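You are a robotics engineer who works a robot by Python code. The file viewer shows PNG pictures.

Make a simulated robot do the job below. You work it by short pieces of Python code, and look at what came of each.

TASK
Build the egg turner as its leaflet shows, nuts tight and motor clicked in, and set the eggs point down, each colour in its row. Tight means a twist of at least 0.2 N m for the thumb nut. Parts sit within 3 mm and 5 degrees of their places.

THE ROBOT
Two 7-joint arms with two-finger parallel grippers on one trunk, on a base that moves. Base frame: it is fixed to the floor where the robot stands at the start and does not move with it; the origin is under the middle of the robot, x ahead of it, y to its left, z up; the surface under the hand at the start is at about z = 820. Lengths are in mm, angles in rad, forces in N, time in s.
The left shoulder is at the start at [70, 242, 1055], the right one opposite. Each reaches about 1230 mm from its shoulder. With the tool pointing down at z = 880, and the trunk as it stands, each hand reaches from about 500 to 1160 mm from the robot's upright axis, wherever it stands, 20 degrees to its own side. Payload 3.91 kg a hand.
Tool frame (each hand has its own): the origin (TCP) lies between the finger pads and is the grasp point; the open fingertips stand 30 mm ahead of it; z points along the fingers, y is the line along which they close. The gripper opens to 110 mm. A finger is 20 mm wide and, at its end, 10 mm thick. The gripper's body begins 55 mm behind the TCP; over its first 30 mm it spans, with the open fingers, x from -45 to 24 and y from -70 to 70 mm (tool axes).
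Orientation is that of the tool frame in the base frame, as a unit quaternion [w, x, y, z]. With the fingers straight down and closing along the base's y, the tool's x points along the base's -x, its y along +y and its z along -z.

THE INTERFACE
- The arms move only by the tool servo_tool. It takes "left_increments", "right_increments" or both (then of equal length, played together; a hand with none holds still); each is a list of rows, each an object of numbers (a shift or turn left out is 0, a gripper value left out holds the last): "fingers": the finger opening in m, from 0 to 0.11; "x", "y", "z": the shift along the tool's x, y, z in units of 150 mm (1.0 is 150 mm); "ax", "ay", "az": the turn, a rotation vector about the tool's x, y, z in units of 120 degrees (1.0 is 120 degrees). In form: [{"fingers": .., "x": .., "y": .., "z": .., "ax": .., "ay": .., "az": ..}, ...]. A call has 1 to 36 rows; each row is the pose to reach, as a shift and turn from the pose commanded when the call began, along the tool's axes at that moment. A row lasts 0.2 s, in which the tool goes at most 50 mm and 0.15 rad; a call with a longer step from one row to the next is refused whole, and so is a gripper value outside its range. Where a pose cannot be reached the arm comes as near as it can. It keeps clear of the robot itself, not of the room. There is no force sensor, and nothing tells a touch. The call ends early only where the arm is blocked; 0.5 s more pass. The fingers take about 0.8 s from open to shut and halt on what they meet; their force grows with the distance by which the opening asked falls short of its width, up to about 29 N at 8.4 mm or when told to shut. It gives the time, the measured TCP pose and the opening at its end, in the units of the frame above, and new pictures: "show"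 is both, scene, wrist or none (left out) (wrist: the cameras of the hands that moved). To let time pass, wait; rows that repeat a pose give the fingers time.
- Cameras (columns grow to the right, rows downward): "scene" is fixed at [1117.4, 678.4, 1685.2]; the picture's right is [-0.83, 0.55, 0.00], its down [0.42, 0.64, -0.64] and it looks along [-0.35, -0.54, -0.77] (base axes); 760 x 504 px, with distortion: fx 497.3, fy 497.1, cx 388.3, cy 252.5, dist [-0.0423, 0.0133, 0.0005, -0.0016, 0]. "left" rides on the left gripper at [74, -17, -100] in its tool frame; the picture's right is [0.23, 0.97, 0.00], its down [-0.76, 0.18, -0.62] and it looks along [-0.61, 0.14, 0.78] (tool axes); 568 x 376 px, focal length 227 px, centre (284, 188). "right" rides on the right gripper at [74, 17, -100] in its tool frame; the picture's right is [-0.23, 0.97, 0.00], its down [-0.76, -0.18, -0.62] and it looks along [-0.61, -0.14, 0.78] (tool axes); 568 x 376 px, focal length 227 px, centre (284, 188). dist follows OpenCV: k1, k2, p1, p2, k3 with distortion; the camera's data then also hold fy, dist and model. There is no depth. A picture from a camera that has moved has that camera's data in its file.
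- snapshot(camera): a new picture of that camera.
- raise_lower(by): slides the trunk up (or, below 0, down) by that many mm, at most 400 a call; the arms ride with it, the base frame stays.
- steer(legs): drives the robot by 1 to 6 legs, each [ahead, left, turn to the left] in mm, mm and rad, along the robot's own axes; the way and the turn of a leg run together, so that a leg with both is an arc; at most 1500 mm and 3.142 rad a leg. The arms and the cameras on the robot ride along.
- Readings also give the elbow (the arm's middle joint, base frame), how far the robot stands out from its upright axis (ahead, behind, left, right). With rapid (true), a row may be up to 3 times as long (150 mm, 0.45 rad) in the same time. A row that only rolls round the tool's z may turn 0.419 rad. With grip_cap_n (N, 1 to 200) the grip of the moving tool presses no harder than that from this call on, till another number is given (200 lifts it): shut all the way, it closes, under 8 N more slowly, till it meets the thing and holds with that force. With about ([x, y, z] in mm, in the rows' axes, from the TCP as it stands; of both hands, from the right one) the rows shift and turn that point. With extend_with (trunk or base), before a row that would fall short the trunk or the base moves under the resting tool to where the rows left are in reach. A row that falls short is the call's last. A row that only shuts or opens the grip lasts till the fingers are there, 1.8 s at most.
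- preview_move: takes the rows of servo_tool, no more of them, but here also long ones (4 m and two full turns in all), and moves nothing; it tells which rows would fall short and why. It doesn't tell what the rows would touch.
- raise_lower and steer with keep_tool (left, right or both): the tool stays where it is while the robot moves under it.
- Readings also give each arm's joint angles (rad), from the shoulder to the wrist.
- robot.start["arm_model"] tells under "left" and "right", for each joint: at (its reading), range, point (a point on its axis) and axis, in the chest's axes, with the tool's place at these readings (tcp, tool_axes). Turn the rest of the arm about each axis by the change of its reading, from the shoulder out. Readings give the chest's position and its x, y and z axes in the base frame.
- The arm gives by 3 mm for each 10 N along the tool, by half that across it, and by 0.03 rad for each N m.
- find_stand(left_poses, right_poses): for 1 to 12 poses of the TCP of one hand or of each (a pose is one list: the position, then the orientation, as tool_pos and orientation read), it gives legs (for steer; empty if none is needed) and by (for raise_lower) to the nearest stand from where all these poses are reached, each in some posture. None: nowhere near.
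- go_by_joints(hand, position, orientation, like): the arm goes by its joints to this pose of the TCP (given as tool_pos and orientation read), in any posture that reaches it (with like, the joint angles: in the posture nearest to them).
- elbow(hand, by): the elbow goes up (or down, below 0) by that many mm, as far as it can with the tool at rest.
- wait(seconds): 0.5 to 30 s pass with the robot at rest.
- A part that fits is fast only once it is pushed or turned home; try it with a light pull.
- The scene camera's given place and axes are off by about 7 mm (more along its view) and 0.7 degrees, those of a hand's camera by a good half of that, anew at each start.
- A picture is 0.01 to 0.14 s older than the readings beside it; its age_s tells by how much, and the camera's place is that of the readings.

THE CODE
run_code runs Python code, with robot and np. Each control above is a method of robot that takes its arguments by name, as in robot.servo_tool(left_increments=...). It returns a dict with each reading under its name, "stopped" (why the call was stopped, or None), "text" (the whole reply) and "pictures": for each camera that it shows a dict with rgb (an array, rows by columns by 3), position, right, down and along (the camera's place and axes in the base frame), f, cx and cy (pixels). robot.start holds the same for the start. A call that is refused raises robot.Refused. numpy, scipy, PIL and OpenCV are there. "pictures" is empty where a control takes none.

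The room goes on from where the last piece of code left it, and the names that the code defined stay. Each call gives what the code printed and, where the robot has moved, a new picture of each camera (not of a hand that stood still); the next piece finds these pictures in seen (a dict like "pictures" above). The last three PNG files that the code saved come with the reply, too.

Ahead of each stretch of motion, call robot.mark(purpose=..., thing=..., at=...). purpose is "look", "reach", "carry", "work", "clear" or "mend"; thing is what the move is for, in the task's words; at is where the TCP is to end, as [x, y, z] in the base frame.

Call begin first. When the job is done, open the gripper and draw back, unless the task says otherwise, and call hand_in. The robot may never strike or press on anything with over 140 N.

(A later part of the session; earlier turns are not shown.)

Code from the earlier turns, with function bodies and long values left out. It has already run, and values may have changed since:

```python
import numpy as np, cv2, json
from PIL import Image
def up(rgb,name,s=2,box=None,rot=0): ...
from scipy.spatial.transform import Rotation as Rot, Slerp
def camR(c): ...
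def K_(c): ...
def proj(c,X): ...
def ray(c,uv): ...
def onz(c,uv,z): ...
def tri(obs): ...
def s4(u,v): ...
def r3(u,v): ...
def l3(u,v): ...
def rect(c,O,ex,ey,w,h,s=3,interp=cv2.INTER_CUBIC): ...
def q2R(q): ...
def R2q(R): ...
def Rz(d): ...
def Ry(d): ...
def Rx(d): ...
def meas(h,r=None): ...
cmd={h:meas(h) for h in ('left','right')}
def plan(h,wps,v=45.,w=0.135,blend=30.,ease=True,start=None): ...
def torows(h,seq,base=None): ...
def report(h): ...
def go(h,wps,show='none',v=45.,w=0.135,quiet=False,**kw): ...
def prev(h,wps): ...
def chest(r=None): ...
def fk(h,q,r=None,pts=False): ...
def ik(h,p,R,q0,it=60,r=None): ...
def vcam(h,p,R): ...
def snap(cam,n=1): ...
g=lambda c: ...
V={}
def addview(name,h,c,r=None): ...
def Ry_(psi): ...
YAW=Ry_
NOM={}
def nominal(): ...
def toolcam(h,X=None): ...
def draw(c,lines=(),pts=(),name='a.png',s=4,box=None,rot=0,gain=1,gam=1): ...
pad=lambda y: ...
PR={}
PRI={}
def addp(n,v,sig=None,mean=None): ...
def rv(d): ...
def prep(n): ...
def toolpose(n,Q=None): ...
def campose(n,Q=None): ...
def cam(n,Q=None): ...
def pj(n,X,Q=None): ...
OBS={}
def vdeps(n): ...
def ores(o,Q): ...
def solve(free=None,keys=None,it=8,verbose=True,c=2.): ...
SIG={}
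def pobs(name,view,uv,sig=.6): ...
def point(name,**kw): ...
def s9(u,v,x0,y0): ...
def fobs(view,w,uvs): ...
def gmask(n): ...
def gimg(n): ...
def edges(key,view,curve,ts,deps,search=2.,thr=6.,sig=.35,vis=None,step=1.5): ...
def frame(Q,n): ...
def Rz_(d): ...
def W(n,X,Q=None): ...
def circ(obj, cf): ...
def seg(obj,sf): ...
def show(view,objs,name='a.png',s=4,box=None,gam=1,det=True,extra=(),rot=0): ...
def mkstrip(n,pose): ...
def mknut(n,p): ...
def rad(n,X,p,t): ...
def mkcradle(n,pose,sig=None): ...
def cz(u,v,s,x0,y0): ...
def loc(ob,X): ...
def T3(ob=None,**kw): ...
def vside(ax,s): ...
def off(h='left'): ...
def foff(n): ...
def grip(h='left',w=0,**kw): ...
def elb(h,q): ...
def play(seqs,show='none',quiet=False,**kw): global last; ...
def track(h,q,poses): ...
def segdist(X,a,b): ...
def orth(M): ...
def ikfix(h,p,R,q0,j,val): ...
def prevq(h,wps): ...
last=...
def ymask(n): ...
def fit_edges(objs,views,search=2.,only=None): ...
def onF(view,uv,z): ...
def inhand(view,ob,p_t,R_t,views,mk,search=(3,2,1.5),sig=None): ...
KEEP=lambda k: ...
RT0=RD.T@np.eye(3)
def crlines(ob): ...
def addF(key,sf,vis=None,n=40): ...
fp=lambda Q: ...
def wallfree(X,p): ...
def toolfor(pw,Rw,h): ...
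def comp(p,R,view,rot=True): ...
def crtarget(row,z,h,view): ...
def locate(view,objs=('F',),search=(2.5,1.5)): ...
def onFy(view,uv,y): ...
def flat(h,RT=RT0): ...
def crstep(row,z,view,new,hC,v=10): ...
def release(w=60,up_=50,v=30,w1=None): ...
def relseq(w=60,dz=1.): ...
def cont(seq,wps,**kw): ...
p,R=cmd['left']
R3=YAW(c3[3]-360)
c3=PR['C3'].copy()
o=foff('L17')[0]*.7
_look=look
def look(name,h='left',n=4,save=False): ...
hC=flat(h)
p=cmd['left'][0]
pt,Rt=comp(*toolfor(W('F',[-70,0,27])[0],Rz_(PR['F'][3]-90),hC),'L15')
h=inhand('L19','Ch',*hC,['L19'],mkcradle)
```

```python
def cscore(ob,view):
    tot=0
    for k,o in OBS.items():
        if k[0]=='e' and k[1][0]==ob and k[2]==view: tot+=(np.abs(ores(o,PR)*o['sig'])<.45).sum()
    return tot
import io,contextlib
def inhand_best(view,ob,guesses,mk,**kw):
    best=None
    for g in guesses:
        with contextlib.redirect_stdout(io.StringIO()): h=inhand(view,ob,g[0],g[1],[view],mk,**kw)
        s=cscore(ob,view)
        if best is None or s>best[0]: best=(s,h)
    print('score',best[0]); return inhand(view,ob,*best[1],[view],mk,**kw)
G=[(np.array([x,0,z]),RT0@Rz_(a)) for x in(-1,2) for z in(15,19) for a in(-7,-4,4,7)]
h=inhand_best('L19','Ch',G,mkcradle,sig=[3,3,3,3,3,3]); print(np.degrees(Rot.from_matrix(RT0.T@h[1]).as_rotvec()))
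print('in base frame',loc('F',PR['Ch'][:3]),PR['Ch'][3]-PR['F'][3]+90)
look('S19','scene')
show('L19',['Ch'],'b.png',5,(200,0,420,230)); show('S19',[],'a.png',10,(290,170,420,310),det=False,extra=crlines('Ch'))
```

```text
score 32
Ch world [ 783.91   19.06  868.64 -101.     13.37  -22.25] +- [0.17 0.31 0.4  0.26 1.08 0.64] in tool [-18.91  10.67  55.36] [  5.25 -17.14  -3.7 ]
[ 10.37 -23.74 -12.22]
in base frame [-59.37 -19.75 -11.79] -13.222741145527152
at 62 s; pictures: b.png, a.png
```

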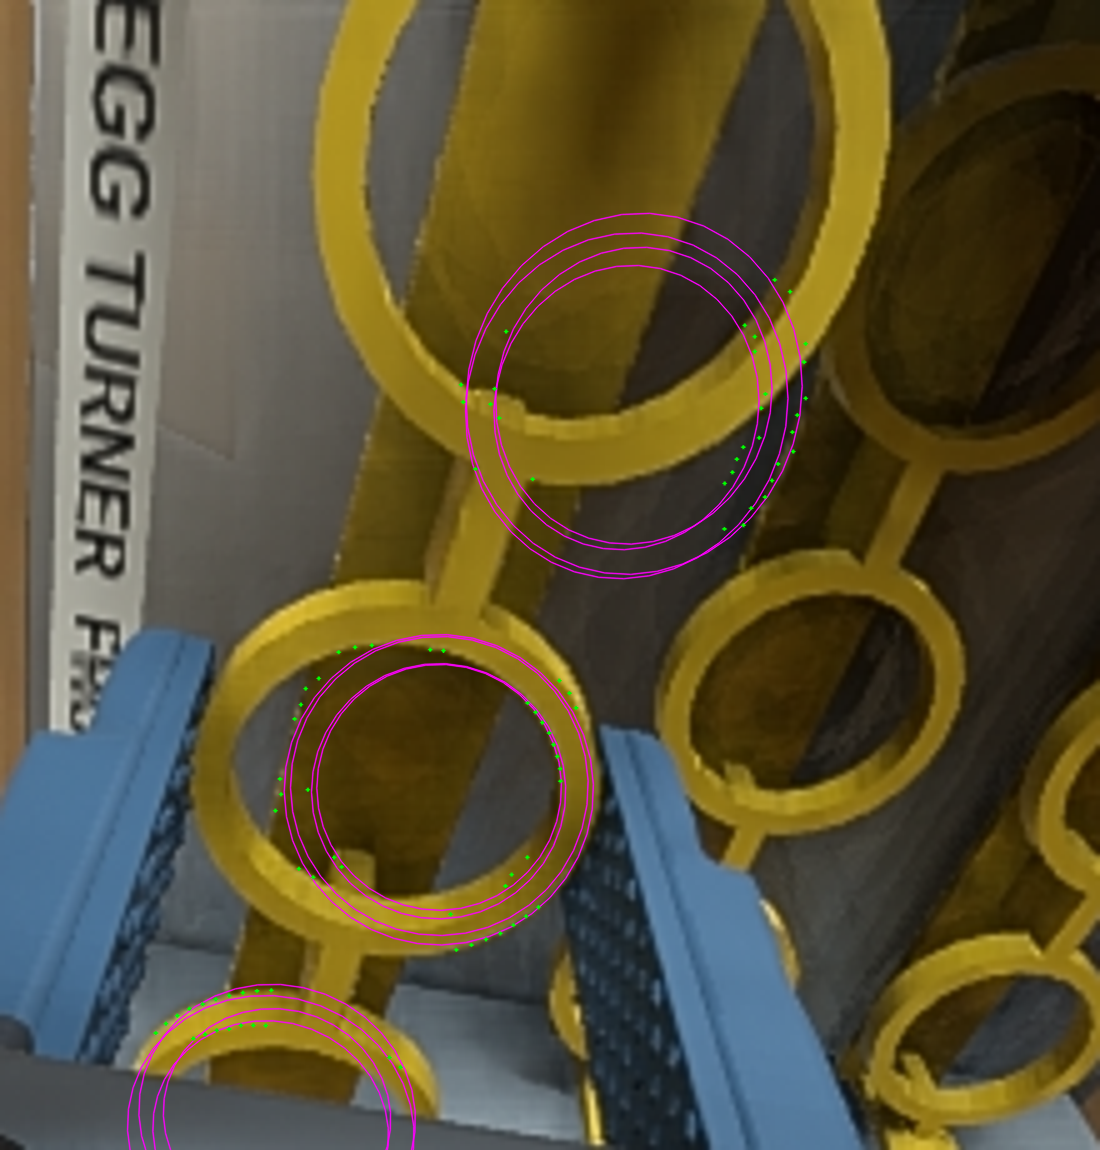

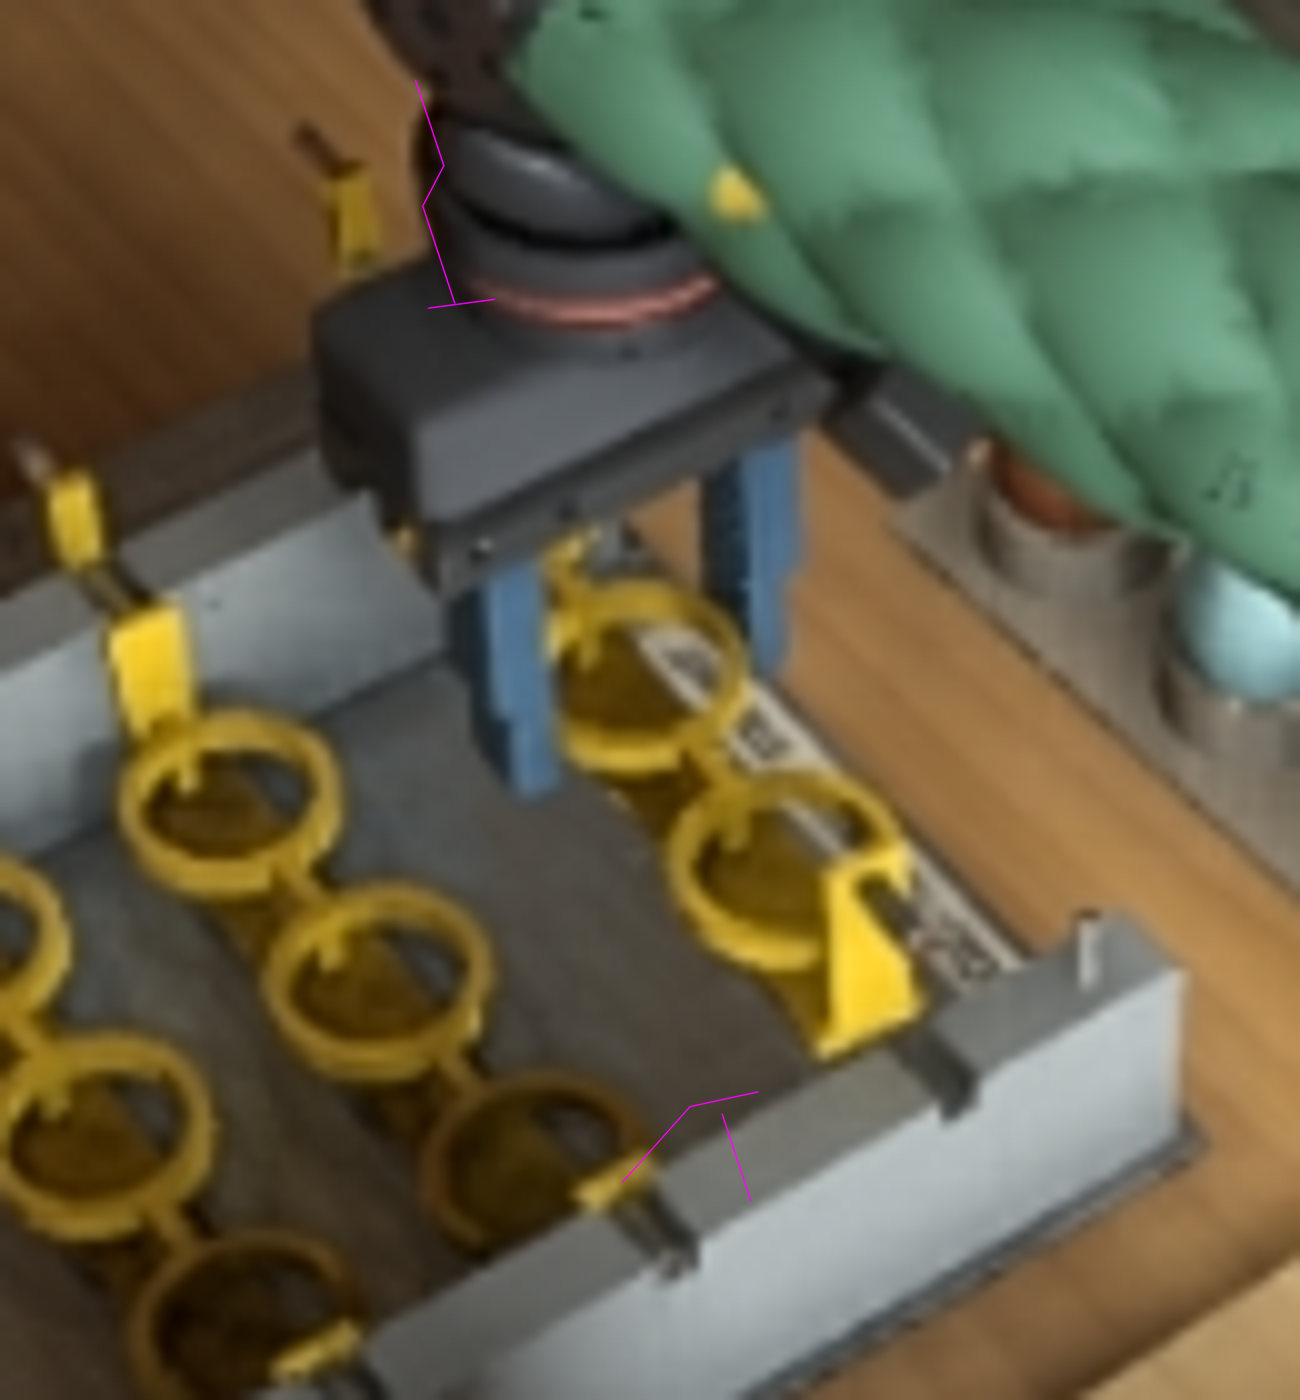

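```python
def clearobs(ob):
    for k in [k for k in OBS if k[0]=='e' and k[1][0]==ob]: del OBS[k]
_inhand=inhand
def inhand(view,ob,*a,**kw):
    clearobs(ob); return _inhand(view,ob,*a,**kw)
h18=inhand('L18','Ch',np.array([-2.5,0,16.]),RT0,['L18'],mkcradle)
h=inhand_best('L19','Ch',G,mkcradle,sig=[3,3,3,3,3,3]); print(np.degrees(Rot.from_matrix(RT0.T@h[1]).as_rotvec()))
print('in base frame',loc('F',PR['Ch'][:3]),PR['Ch'][3]-PR['F'][3]+90)
show('L19',['Ch'],'b.png',5,(200,0,420,230)); show('S19',[],'a.png',10,(290,170,420,310),det=False,extra=crlines('Ch'))
```

```text
Ch world [691.98 380.95 845.95 178.62  -0.28   0.1 ] +- [0.1  0.07 0.15 0.07 0.36 0.16] in tool [ 0.24 -0.11 16.43] [-0.47  0.2  -0.26]
score 164
Ch world [772.26  38.31 905.8  -91.59   0.46   0.92] +- [0.05 0.07 0.13 0.06 0.32 0.13] in tool [ 0.69 -0.12 18.13] [-0.  0.  0.]
[-0.03  0.82 -3.14]
in base frame [-70.26  -0.06  25.37] -3.809588866221276
at 62 s; pictures: b.png, a.png
```

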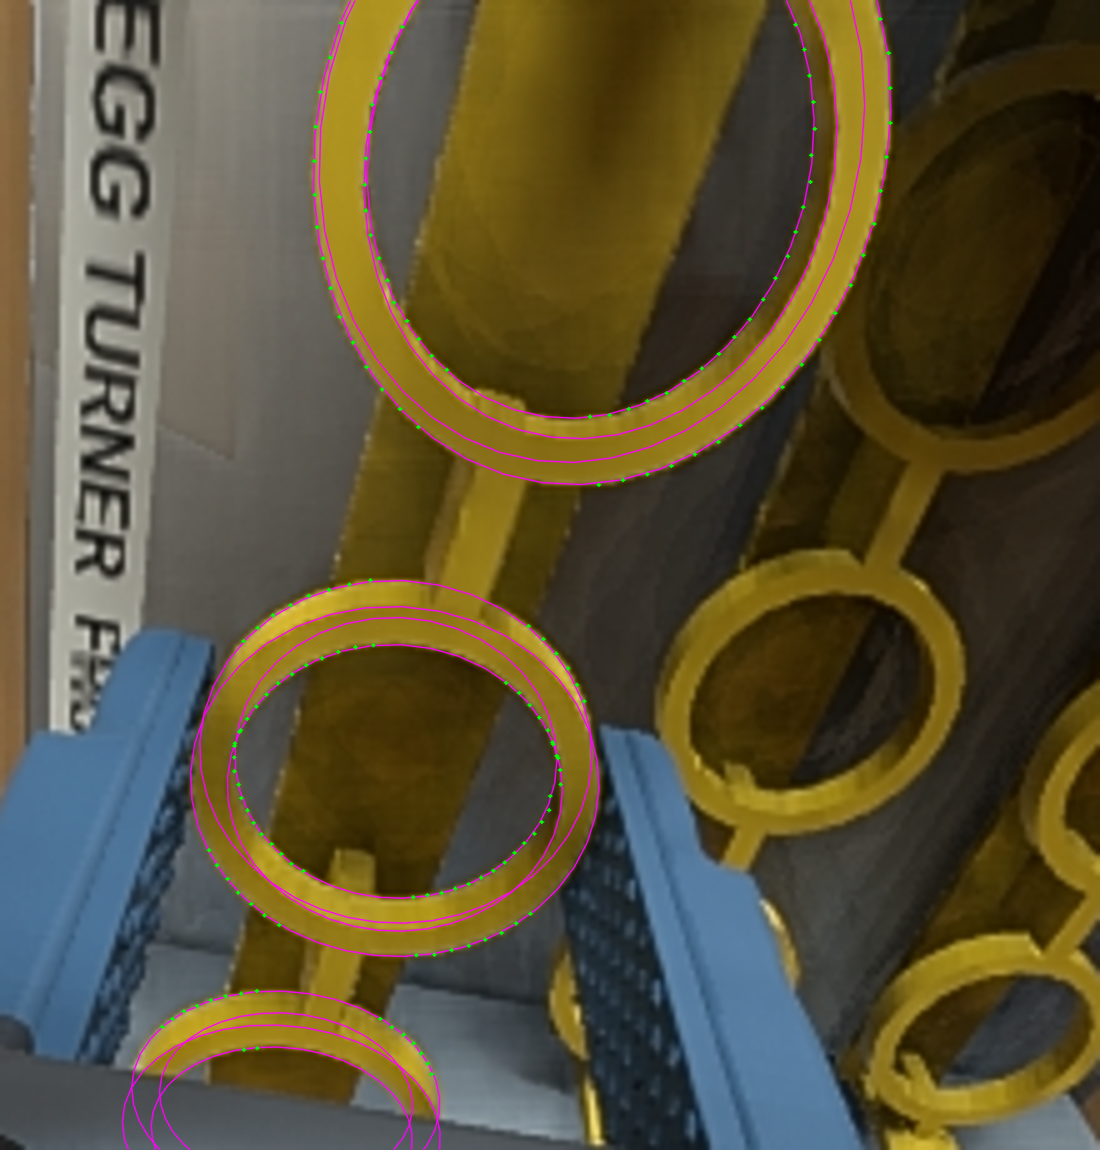

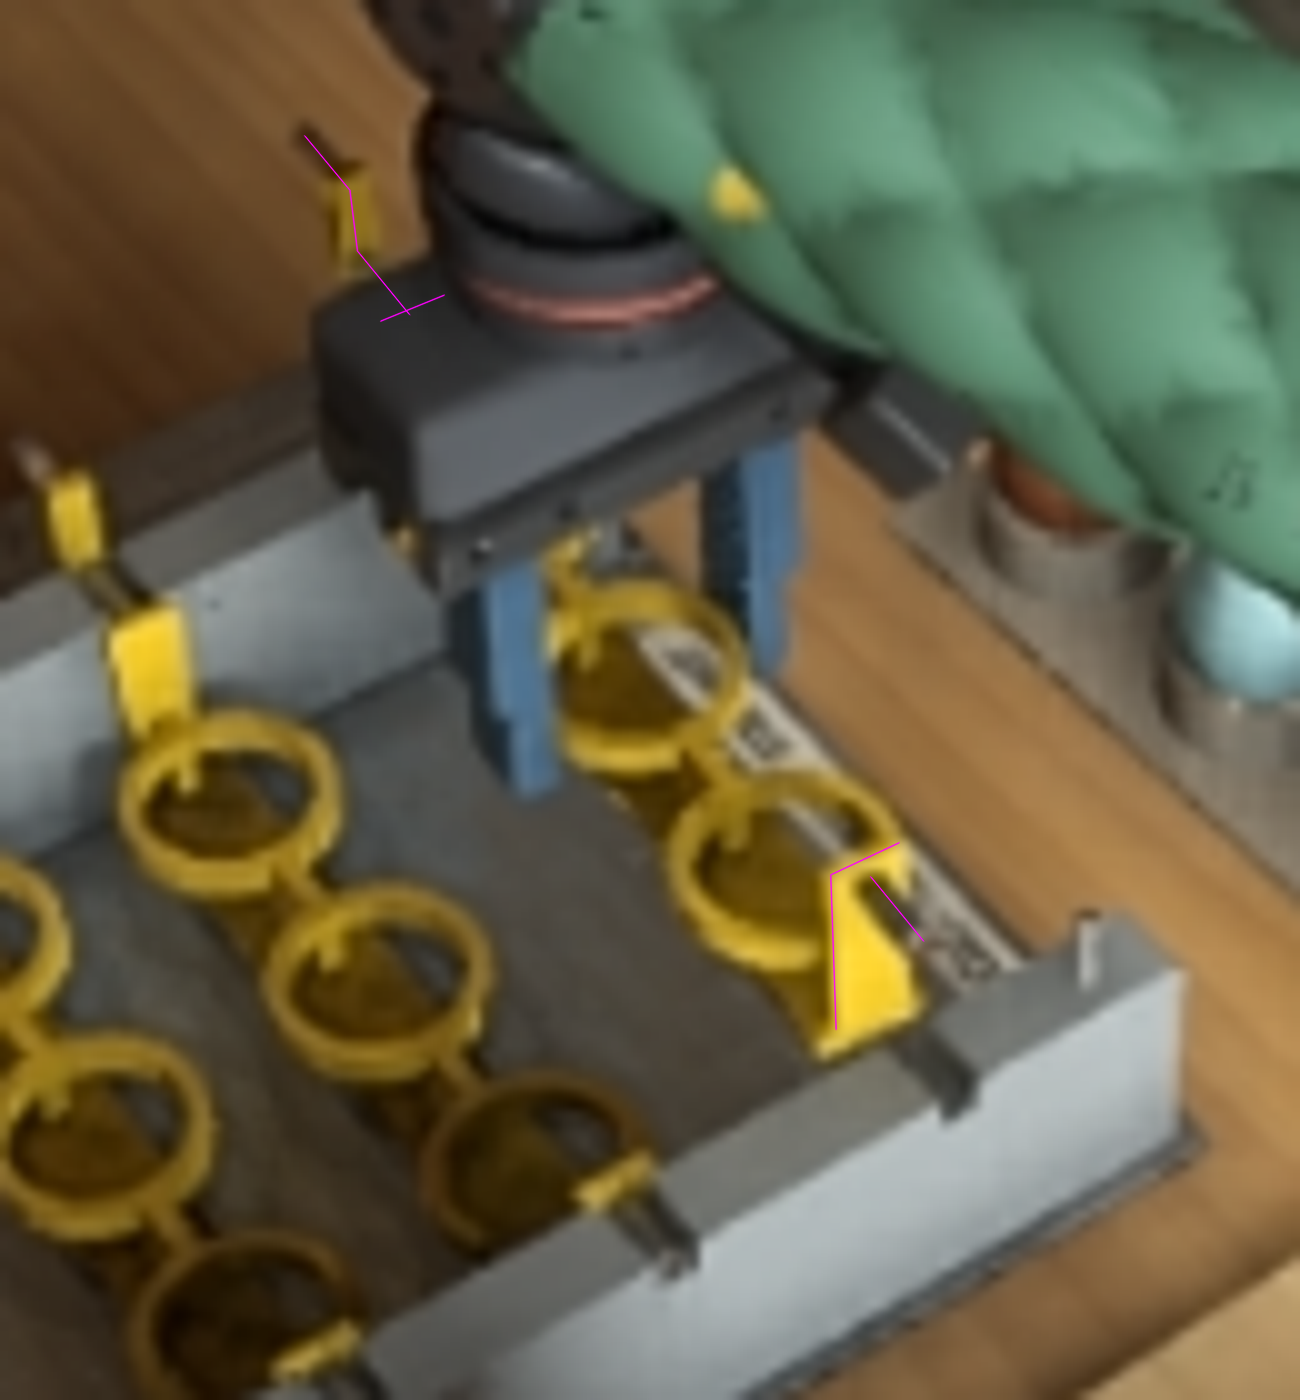

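```python
hC=(h[0],RT0@rv([0,.6,-3.14]))
p,R=crtarget(-1,-16,hC,'L19'); p0=cmd['left'][0]
go('left',[(np.r_[p[:2],p0[2]-1],R,0,3),(np.r_[p[:2],p0[2]-2.5],R,0,1.5),(np.r_[p[:2],p0[2]-10],R,0,7),(p,R,0,10)],w=.04)
look('L20'); locate('L20')
h=inhand('L20','Ch',*hC,['L20'],mkcradle); print('in base frame',loc('F',PR['Ch'][:3]),PR['Ch'][3]-PR['F'][3]+90)
show('L20',['F','Ch'],'b.png',3,(0,0,568,260))
```

```text
left pos [769.   38.5 881.3] err [-3.06 -0.35 -0.23] rot err deg [ 0.08  0.08 -0.06] w 47.6 q [ 1.52  0.55 -1.45  1.76  1.54 -1.65 -0.28] t 64.1
L20 pose fix [ 0.73  0.03  0.28  0.02 -0.14 -0.05] +- [0.16 0.4  0.24 0.1  0.08 0.08] offset [-0.52  0.29 -0.33] [ 0.03 -0.04 -0.14]
Ch world [771.33  39.55 862.97 -87.89  -0.37   0.09] +- [0.06 0.07 0.13 0.06 0.31 0.13] in tool [ 0.64 -0.1  18.23] [-0.15  0.19 -0.02]
in base frame [-71.15   1.22 -17.46] -0.11501539585843545
at 64 s; pictures: scene, left, b.png
```

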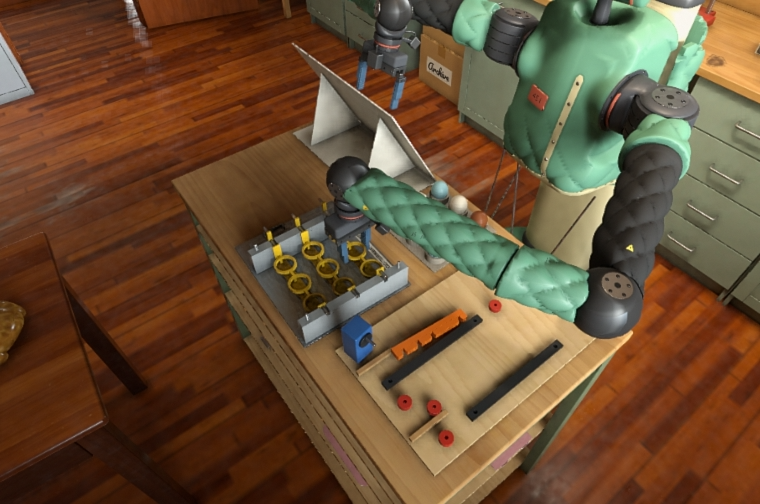

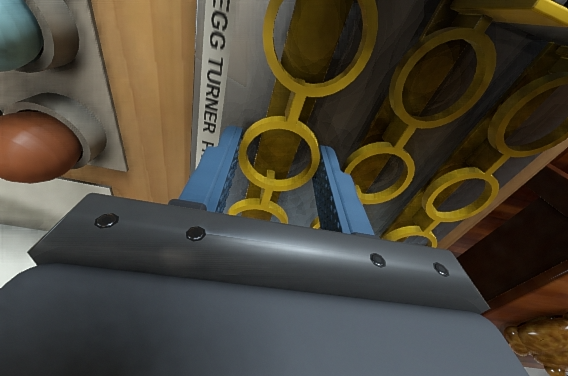

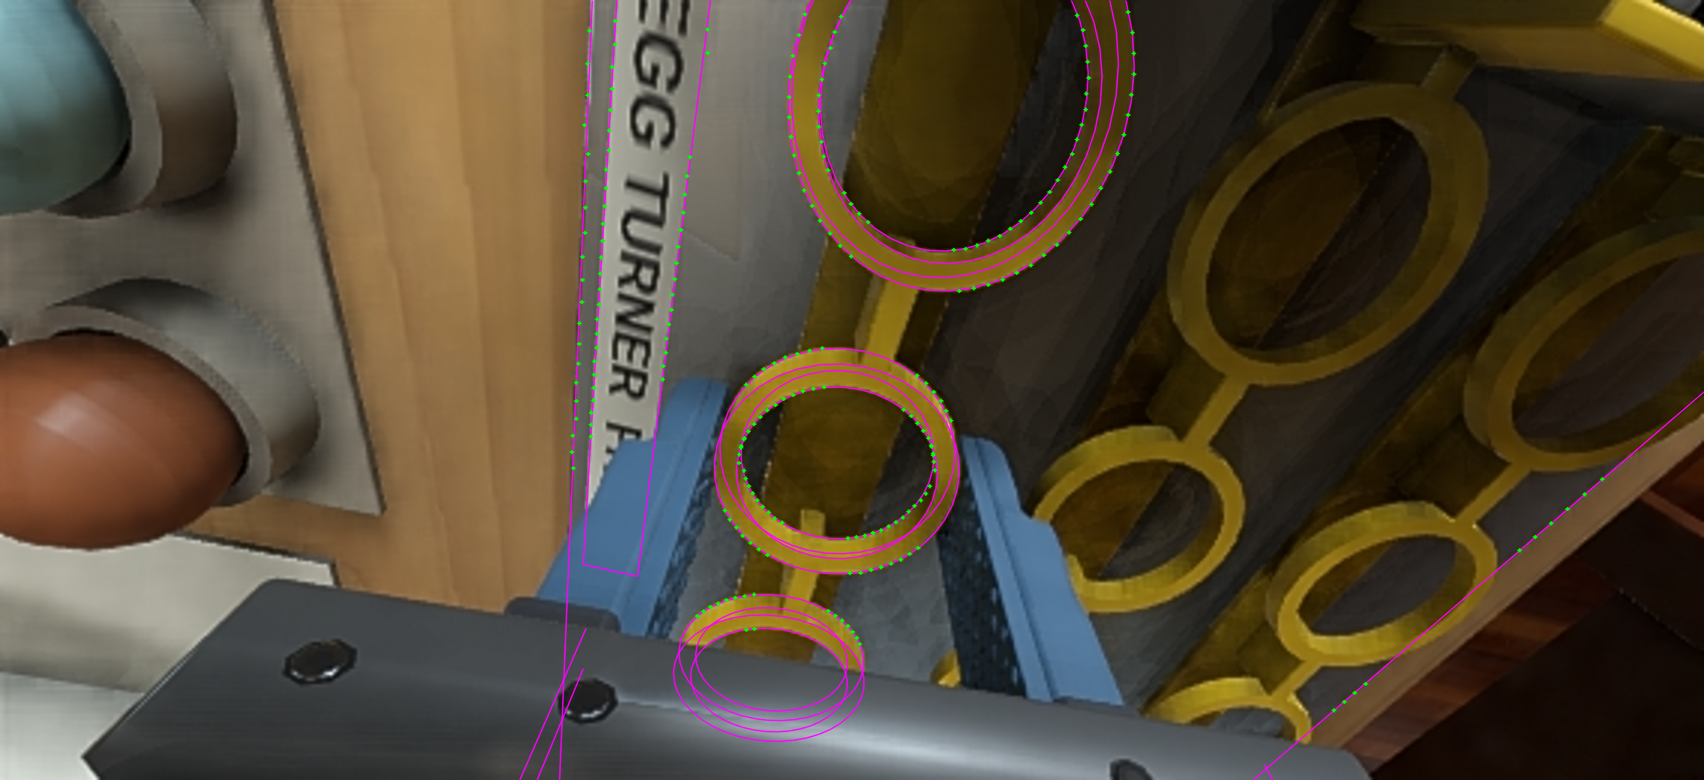

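```python
p,R=crtarget(-1,-28.6,hC,'L20'); p0=cmd['left'][0]; go('left',[(np.r_[p[:2],p0[2]-3],R,0,3),(p,R,0,4)])
look('L21'); look('S21','scene'); locate('L21')
h=inhand('L21','Ch',*hC,['L21'],mkcradle); print('in base frame',loc('F',PR['Ch'][:3]),PR['Ch'][3]-PR['F'][3]+90)
E=[]
for n,v in V.items():
    if v['h']=='left' and 'T' in v and n not in('L18',):
        p,R=toolpose(n); pt,Rt=v['tcp']; Rc=camR(v['c'])@NOM['left'][1].T; pc=v['c']['position']-R@NOM['left'][0]
        E.append(np.r_[pt-p,pc-p,np.degrees(Rot.from_matrix(Rt@R.T).as_rotvec()),np.degrees(Rot.from_matrix(Rc@R.T).as_rotvec()),R.T@(pt-pc)])
E=np.array(E); print(E.mean(0)); print(E.std(0))
show('S21',[],'a.png',12,(300,200,420,310),det=False,extra=crlines('Ch'))
```

```text
left pos [772.4  38.9 871.3] err [-0.82  1.31  1.02] rot err deg [-0.04  0.45 -0.24] w 47.6 q [ 1.5   0.55 -1.46  1.76  1.53 -1.64 -0.28] t 65.3
L21 pose fix [-0.08 -0.    0.23  0.01 -0.05  0.04] +- [0.15 0.4  0.23 0.1  0.08 0.08] offset [-0.68  1.38  0.5 ] [-0.07  0.26 -0.2 ]
Ch world [772.29  39.36 852.5  -87.91  -0.52   0.01] +- [0.05 0.07 0.13 0.06 0.31 0.13] in tool [ 0.63 -0.1  18.29] [-0.21  0.11 -0.08]
in base frame [-70.19   0.99 -27.93] -0.13421330102792695
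[-0.58  0.01  0.31  0.5  -0.02 -0.35  0.03  0.02  0.02 -0.05  0.01 -0.03 -0.24 -1.02 -0.65]
[0.69 0.59 0.45 0.55 0.62 0.44 0.05 0.09 0.08 0.06 0.07 0.07 0.76 1.37 0.75]
at 65 s; pictures: scene, left, a.png
```

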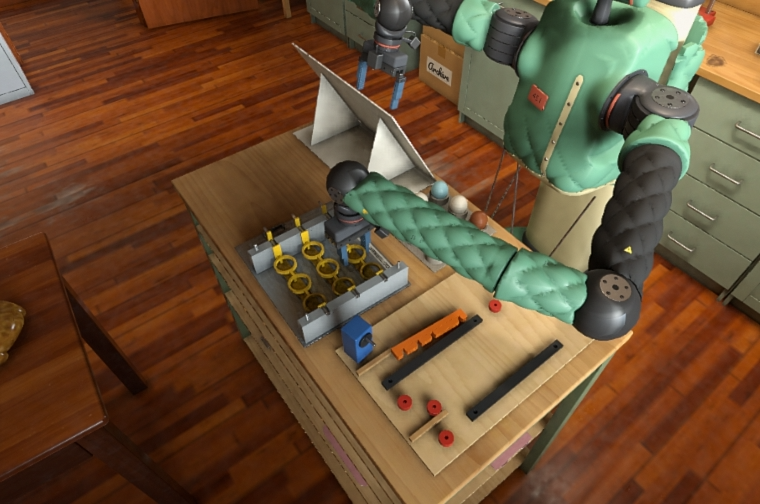

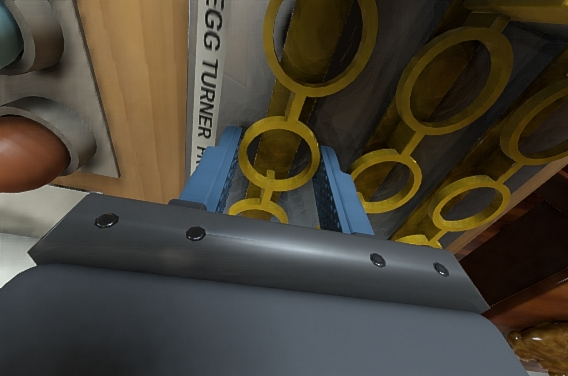

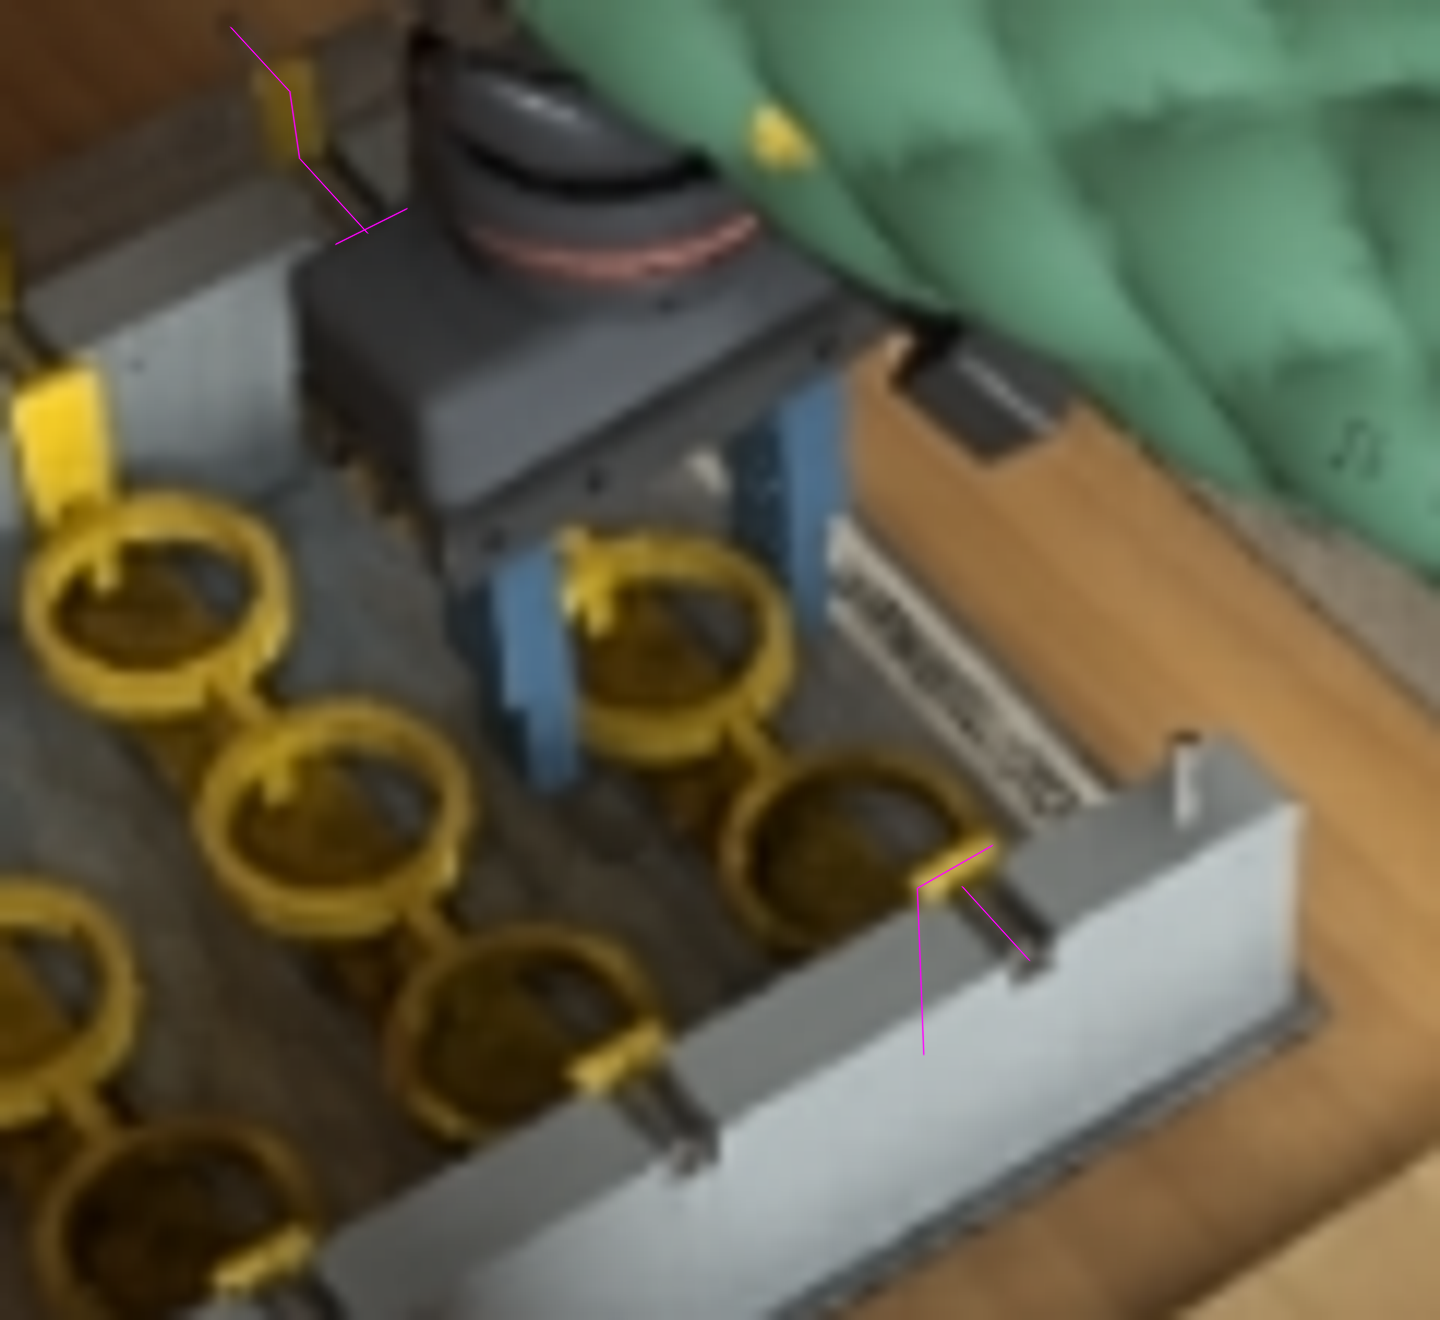

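```python
# re-estimate the reading offsets
A=[];b=[]
for n,v in V.items():
    if v['h']=='left':
        pt,Rt=v['tcp']; A.append(np.c_[Rt,np.eye(3)*np.array([1,1,0])]); b.append(v['c']['position']-pt)
x=np.linalg.lstsq(np.vstack(A),np.concatenate(b),rcond=None)[0]; print('mount',x[:3],'bias',x[3:])
old=NOM['left'][0].copy(); NOM['left']=(x[:3],NOM['left'][1]); PR['Xleft'][:3]+=old-x[:3]
for n,v in V.items():
    if v['h']=='left' and 'T' in v:
        p,R=toolpose(n); pt,Rt=v['tcp']; Rm=v['T'][1]; T=(pt+v['c']['position']-Rm@x[:3])/2
        v['T']=(T,Rm); PR['d'+n][:3]=p-T; PRI['d'+n][1][:3]=.45
solve(keys=KEEP,verbose=False,it=4)
for n in('Xleft','Xscene','F','fx','fp','st','sth','SA','SB','nu','N1','N2','N3','N4'): print(n,PR[n],SIG[n])
print('link near end',T3(L17=l3(1146,544),S21=cz(1378,262,11,335,285)),T3(L17=l3(1079,531),S21=cz(1452,333,11,335,285)))
cS=cam('S21')
for nm,uv in dict(a=(1378,262),b=(1452,333),c=(618,703),d=(700,808)).items(): print('link',nm,onz(cS,cz(*uv,11,335,285),834))
for uv in[(1146,544),(1079,531),(1495,0),(1213,240),(1109,450),(1302,65),(1232,196)]: print(uv,onz(cam('L17'),l3(*uv),834))
for nm,uv in dict(a=(238,948),b=(262,990),c=(600,700)).items(): print('stick1',nm,onz(cS,cz(*uv,11,335,285),832))
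show('L8',[],'a.png',20,(368,26,400,56),det=False); show('L5',[],'b.png',20,(160,28,200,56),det=False); show('L10',[],'c.png',20,(15,205,55,240),det=False)
```

```text
mount [ 73.96 -17.43 -99.23] bias [ 0.96 -1.04  0.  ]
Xleft [-2.48  3.45 -0.06 -0.14  0.02 -0.22] [0.19 0.18 0.41 0.04 0.04 0.04]
Xscene [-3.41  0.03  7.37 -0.42  0.44 -0.48] [1.11 0.99 0.97 0.06 0.06 0.04]
F [842.28  40.82 881.27   2.19] [0.2  0.23 0.44 0.04]
fx [109.29   9.88 127.31  70.07   5.82  56.93 110.    17.     2.5 ] [0.11 0.03 0.12 0.1  0.07 4.   2.   4.   1.  ]
fp [ 134.43  125.01 -203.31   60.33 -130.19 -114.02   75.02  -75.44] [0.13 2.   0.5  0.13 0.12 0.11 0.14 0.15]
st [124.52   8.82 109.87   3.65] [0.14 0.03 0.12 0.04]
sth [7.58] [0.16]
SA [763.65 322.9  831.29   3.64] [0.23 0.21 0.47 0.06]
SB [670.3  458.68 831.16   3.61] [0.25 0.21 0.48 0.04]
nu [12.97  3.01  9.81] [0.05 0.06 0.15]
N1 [596.53 312.9  837.46   0.  ] [0.18 0.2  0.46 0.  ]
N2 [853.96 474.51 837.25   0.  ] [0.34 0.27 0.51 0.  ]
N3 [837.22 418.2  837.51   0.  ] [0.33 0.26 0.51 0.  ]
N4 [875.95 380.4  837.21   0.  ] [0.33 0.29 0.52 0.  ]
link near end (array([663.59, 278.85, 836.32]), [array([ 0.1, -0.1]), array([ 0., -0.])]) (array([652.81, 291.06, 818.37]), [array([ 0.1, -0. ]), array([ 0., -0.])])
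link a [662.47 277.75 834.  ]
link b [661.11 297.96 834.  ]
link c [834.64 275.64 834.  ]
link d [834.41 300.95 834.  ]
(1146, 544) [662.06 277.25 834.  ]
(1079, 531) [662.36 299.87 834.  ]
(1495, 0) [796.91 273.51 834.  ]
(1213, 240) [746.39 303.91 834.  ]
(1109, 450) [690.37 303.26 834.  ]
(1302, 65) [779.95 303.84 834.  ]
(1232, 196) [755.57 304.63 834.  ]
stick1 a [915.26 277.86 832.  ]
stick1 b [916.   286.91 832.  ]
stick1 c [836.31 272.41 832.  ]
at 65 s; pictures: a.png, b.png, c.png
```

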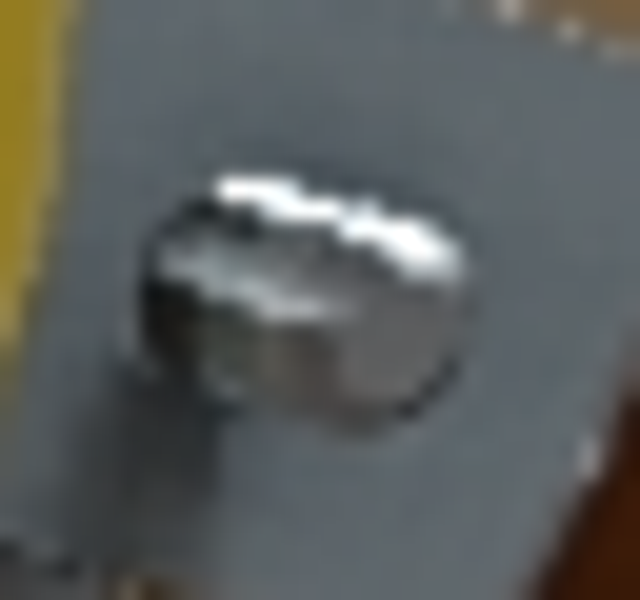

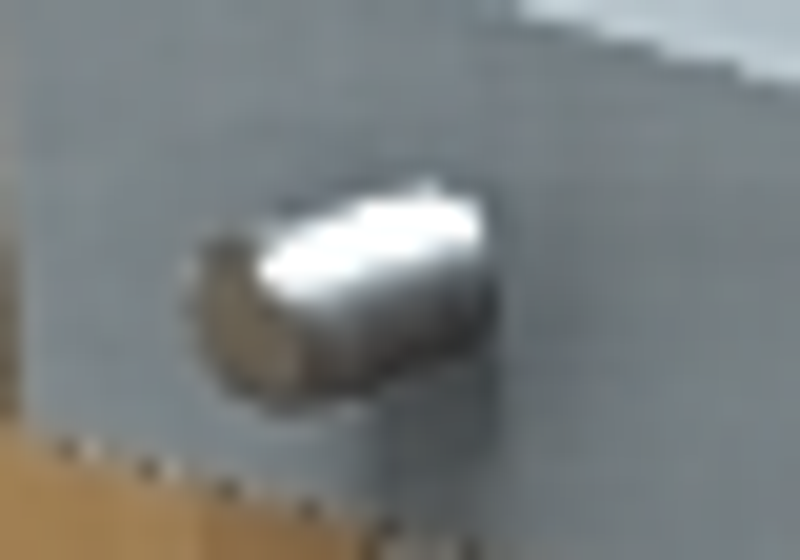

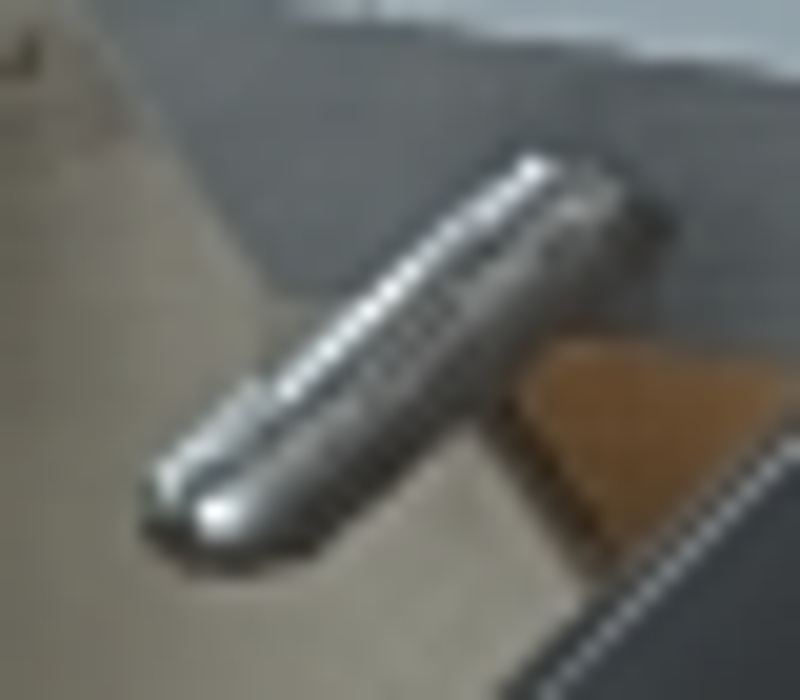

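```python
addp('su',[110,109.4,19,2.9],[1,1,3,1])
def studlines(sx,sy):
    b=W('F',[sx*PR['su'][0],sy*PR['su'][1],0])[0]; t=np.linspace(0,2*np.pi,30); r=PR['su'][3]
    return [b+np.c_[r*np.cos(t),r*np.sin(t),0*t+z] for z in(0,PR['su'][2])]
ims=[draw(cam('L8'),studlines(1,1),name=None,s=16,box=(368,26,400,56)),draw(cam('L5'),studlines(-1,1),name=None,s=16,box=(162,28,194,58)),draw(cam('L10'),studlines(-1,-1),name=None,s=16,box=(18,208,50,238)),
 draw(cam('L5'),studlines(1,1),name=None,s=16,box=(410,92,442,122)),draw(cam('L9'),studlines(-1,-1),name=None,s=16,box=(26,203,58,233)),draw(cam('L13'),studlines(-1,1),name=None,s=16,box=(92,175,124,205))]
def sheet(ims,nc,name):
    w=max(i.width for i in ims);h=max(i.height for i in ims); S=Image.new('RGB',(w*nc,h*((len(ims)+nc-1)//nc)))
    for k,i in enumerate(ims): S.paste(i,((k%nc)*w,(k//nc)*h))
    S.save(name)
sheet(ims,3,'a.png')
```

```text
at 65 s; pictures: a.png
```

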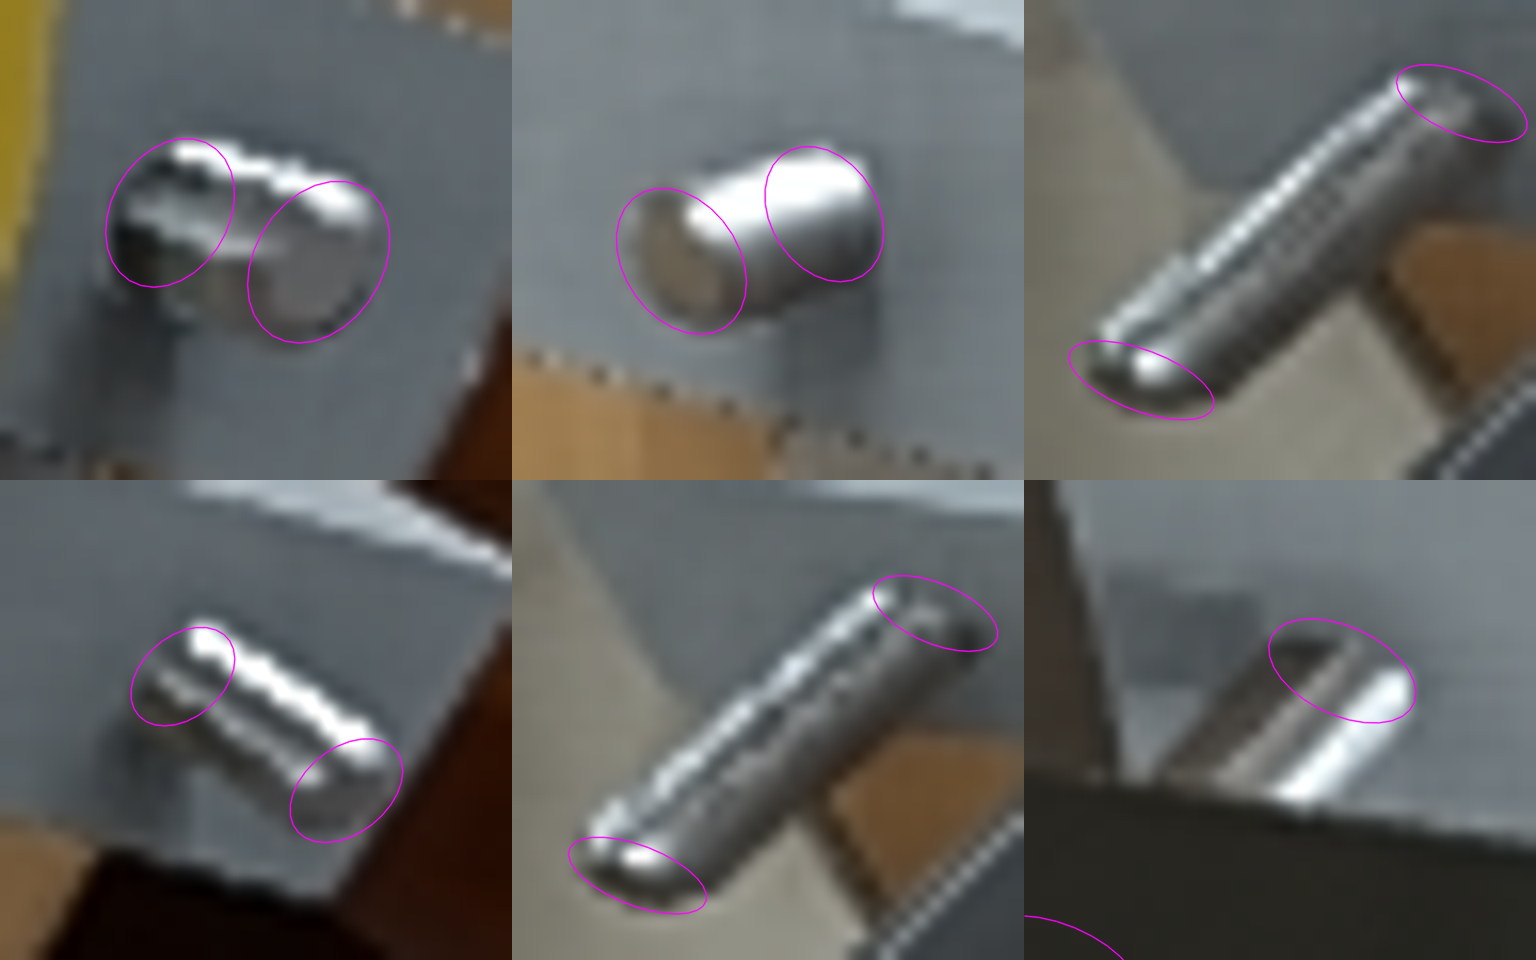

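```python
robot.mark(purpose='clear',thing='third cradle',at=[772,39,921])
p,R=cmd['left']; release(60,50)
g=W('SB',[47,0,0])[0]; Rg=YAW(PR['SB'][3]-180)
robot.mark(purpose='reach',thing='first strip',at=[g[0],g[1],855])
go('left',[(p+[-3,16,82],Rz(-6)@R,56),((g[0]+2,g[1]-25,935),Rg,34),((g[0],g[1],885),Rg,32,20),((g[0],g[1],875),Rg,32,10)])
look('L22'); look('S22','scene')
locate('L22',['SA','SB','N2','N3','N4'])
show('S22',[],'a.png',9,(235,200,415,345),det=False); show('L22',['SA','SB','N2','N3','N4'],'b.png',3,(0,0,568,260))
```

```text
left pos [716.4 462.5 875.2] err [-0.81  0.86  0.2 ] rot err deg [0.   0.   0.06] w 31.8 q [ 1.47  1.22 -1.41  1.88  1.55 -1.64 -2.42] t 72.0
L22 pose fix [ 0.57 -0.25 -0.05  0.   -0.01 -0.13] +- [0.1  0.09 0.24 0.09 0.08 0.06] offset [-0.15 -0.37 -0.17] [-0.02  0.07 -0.08]
at 72 s; pictures: scene, left, a.png, b.png
```

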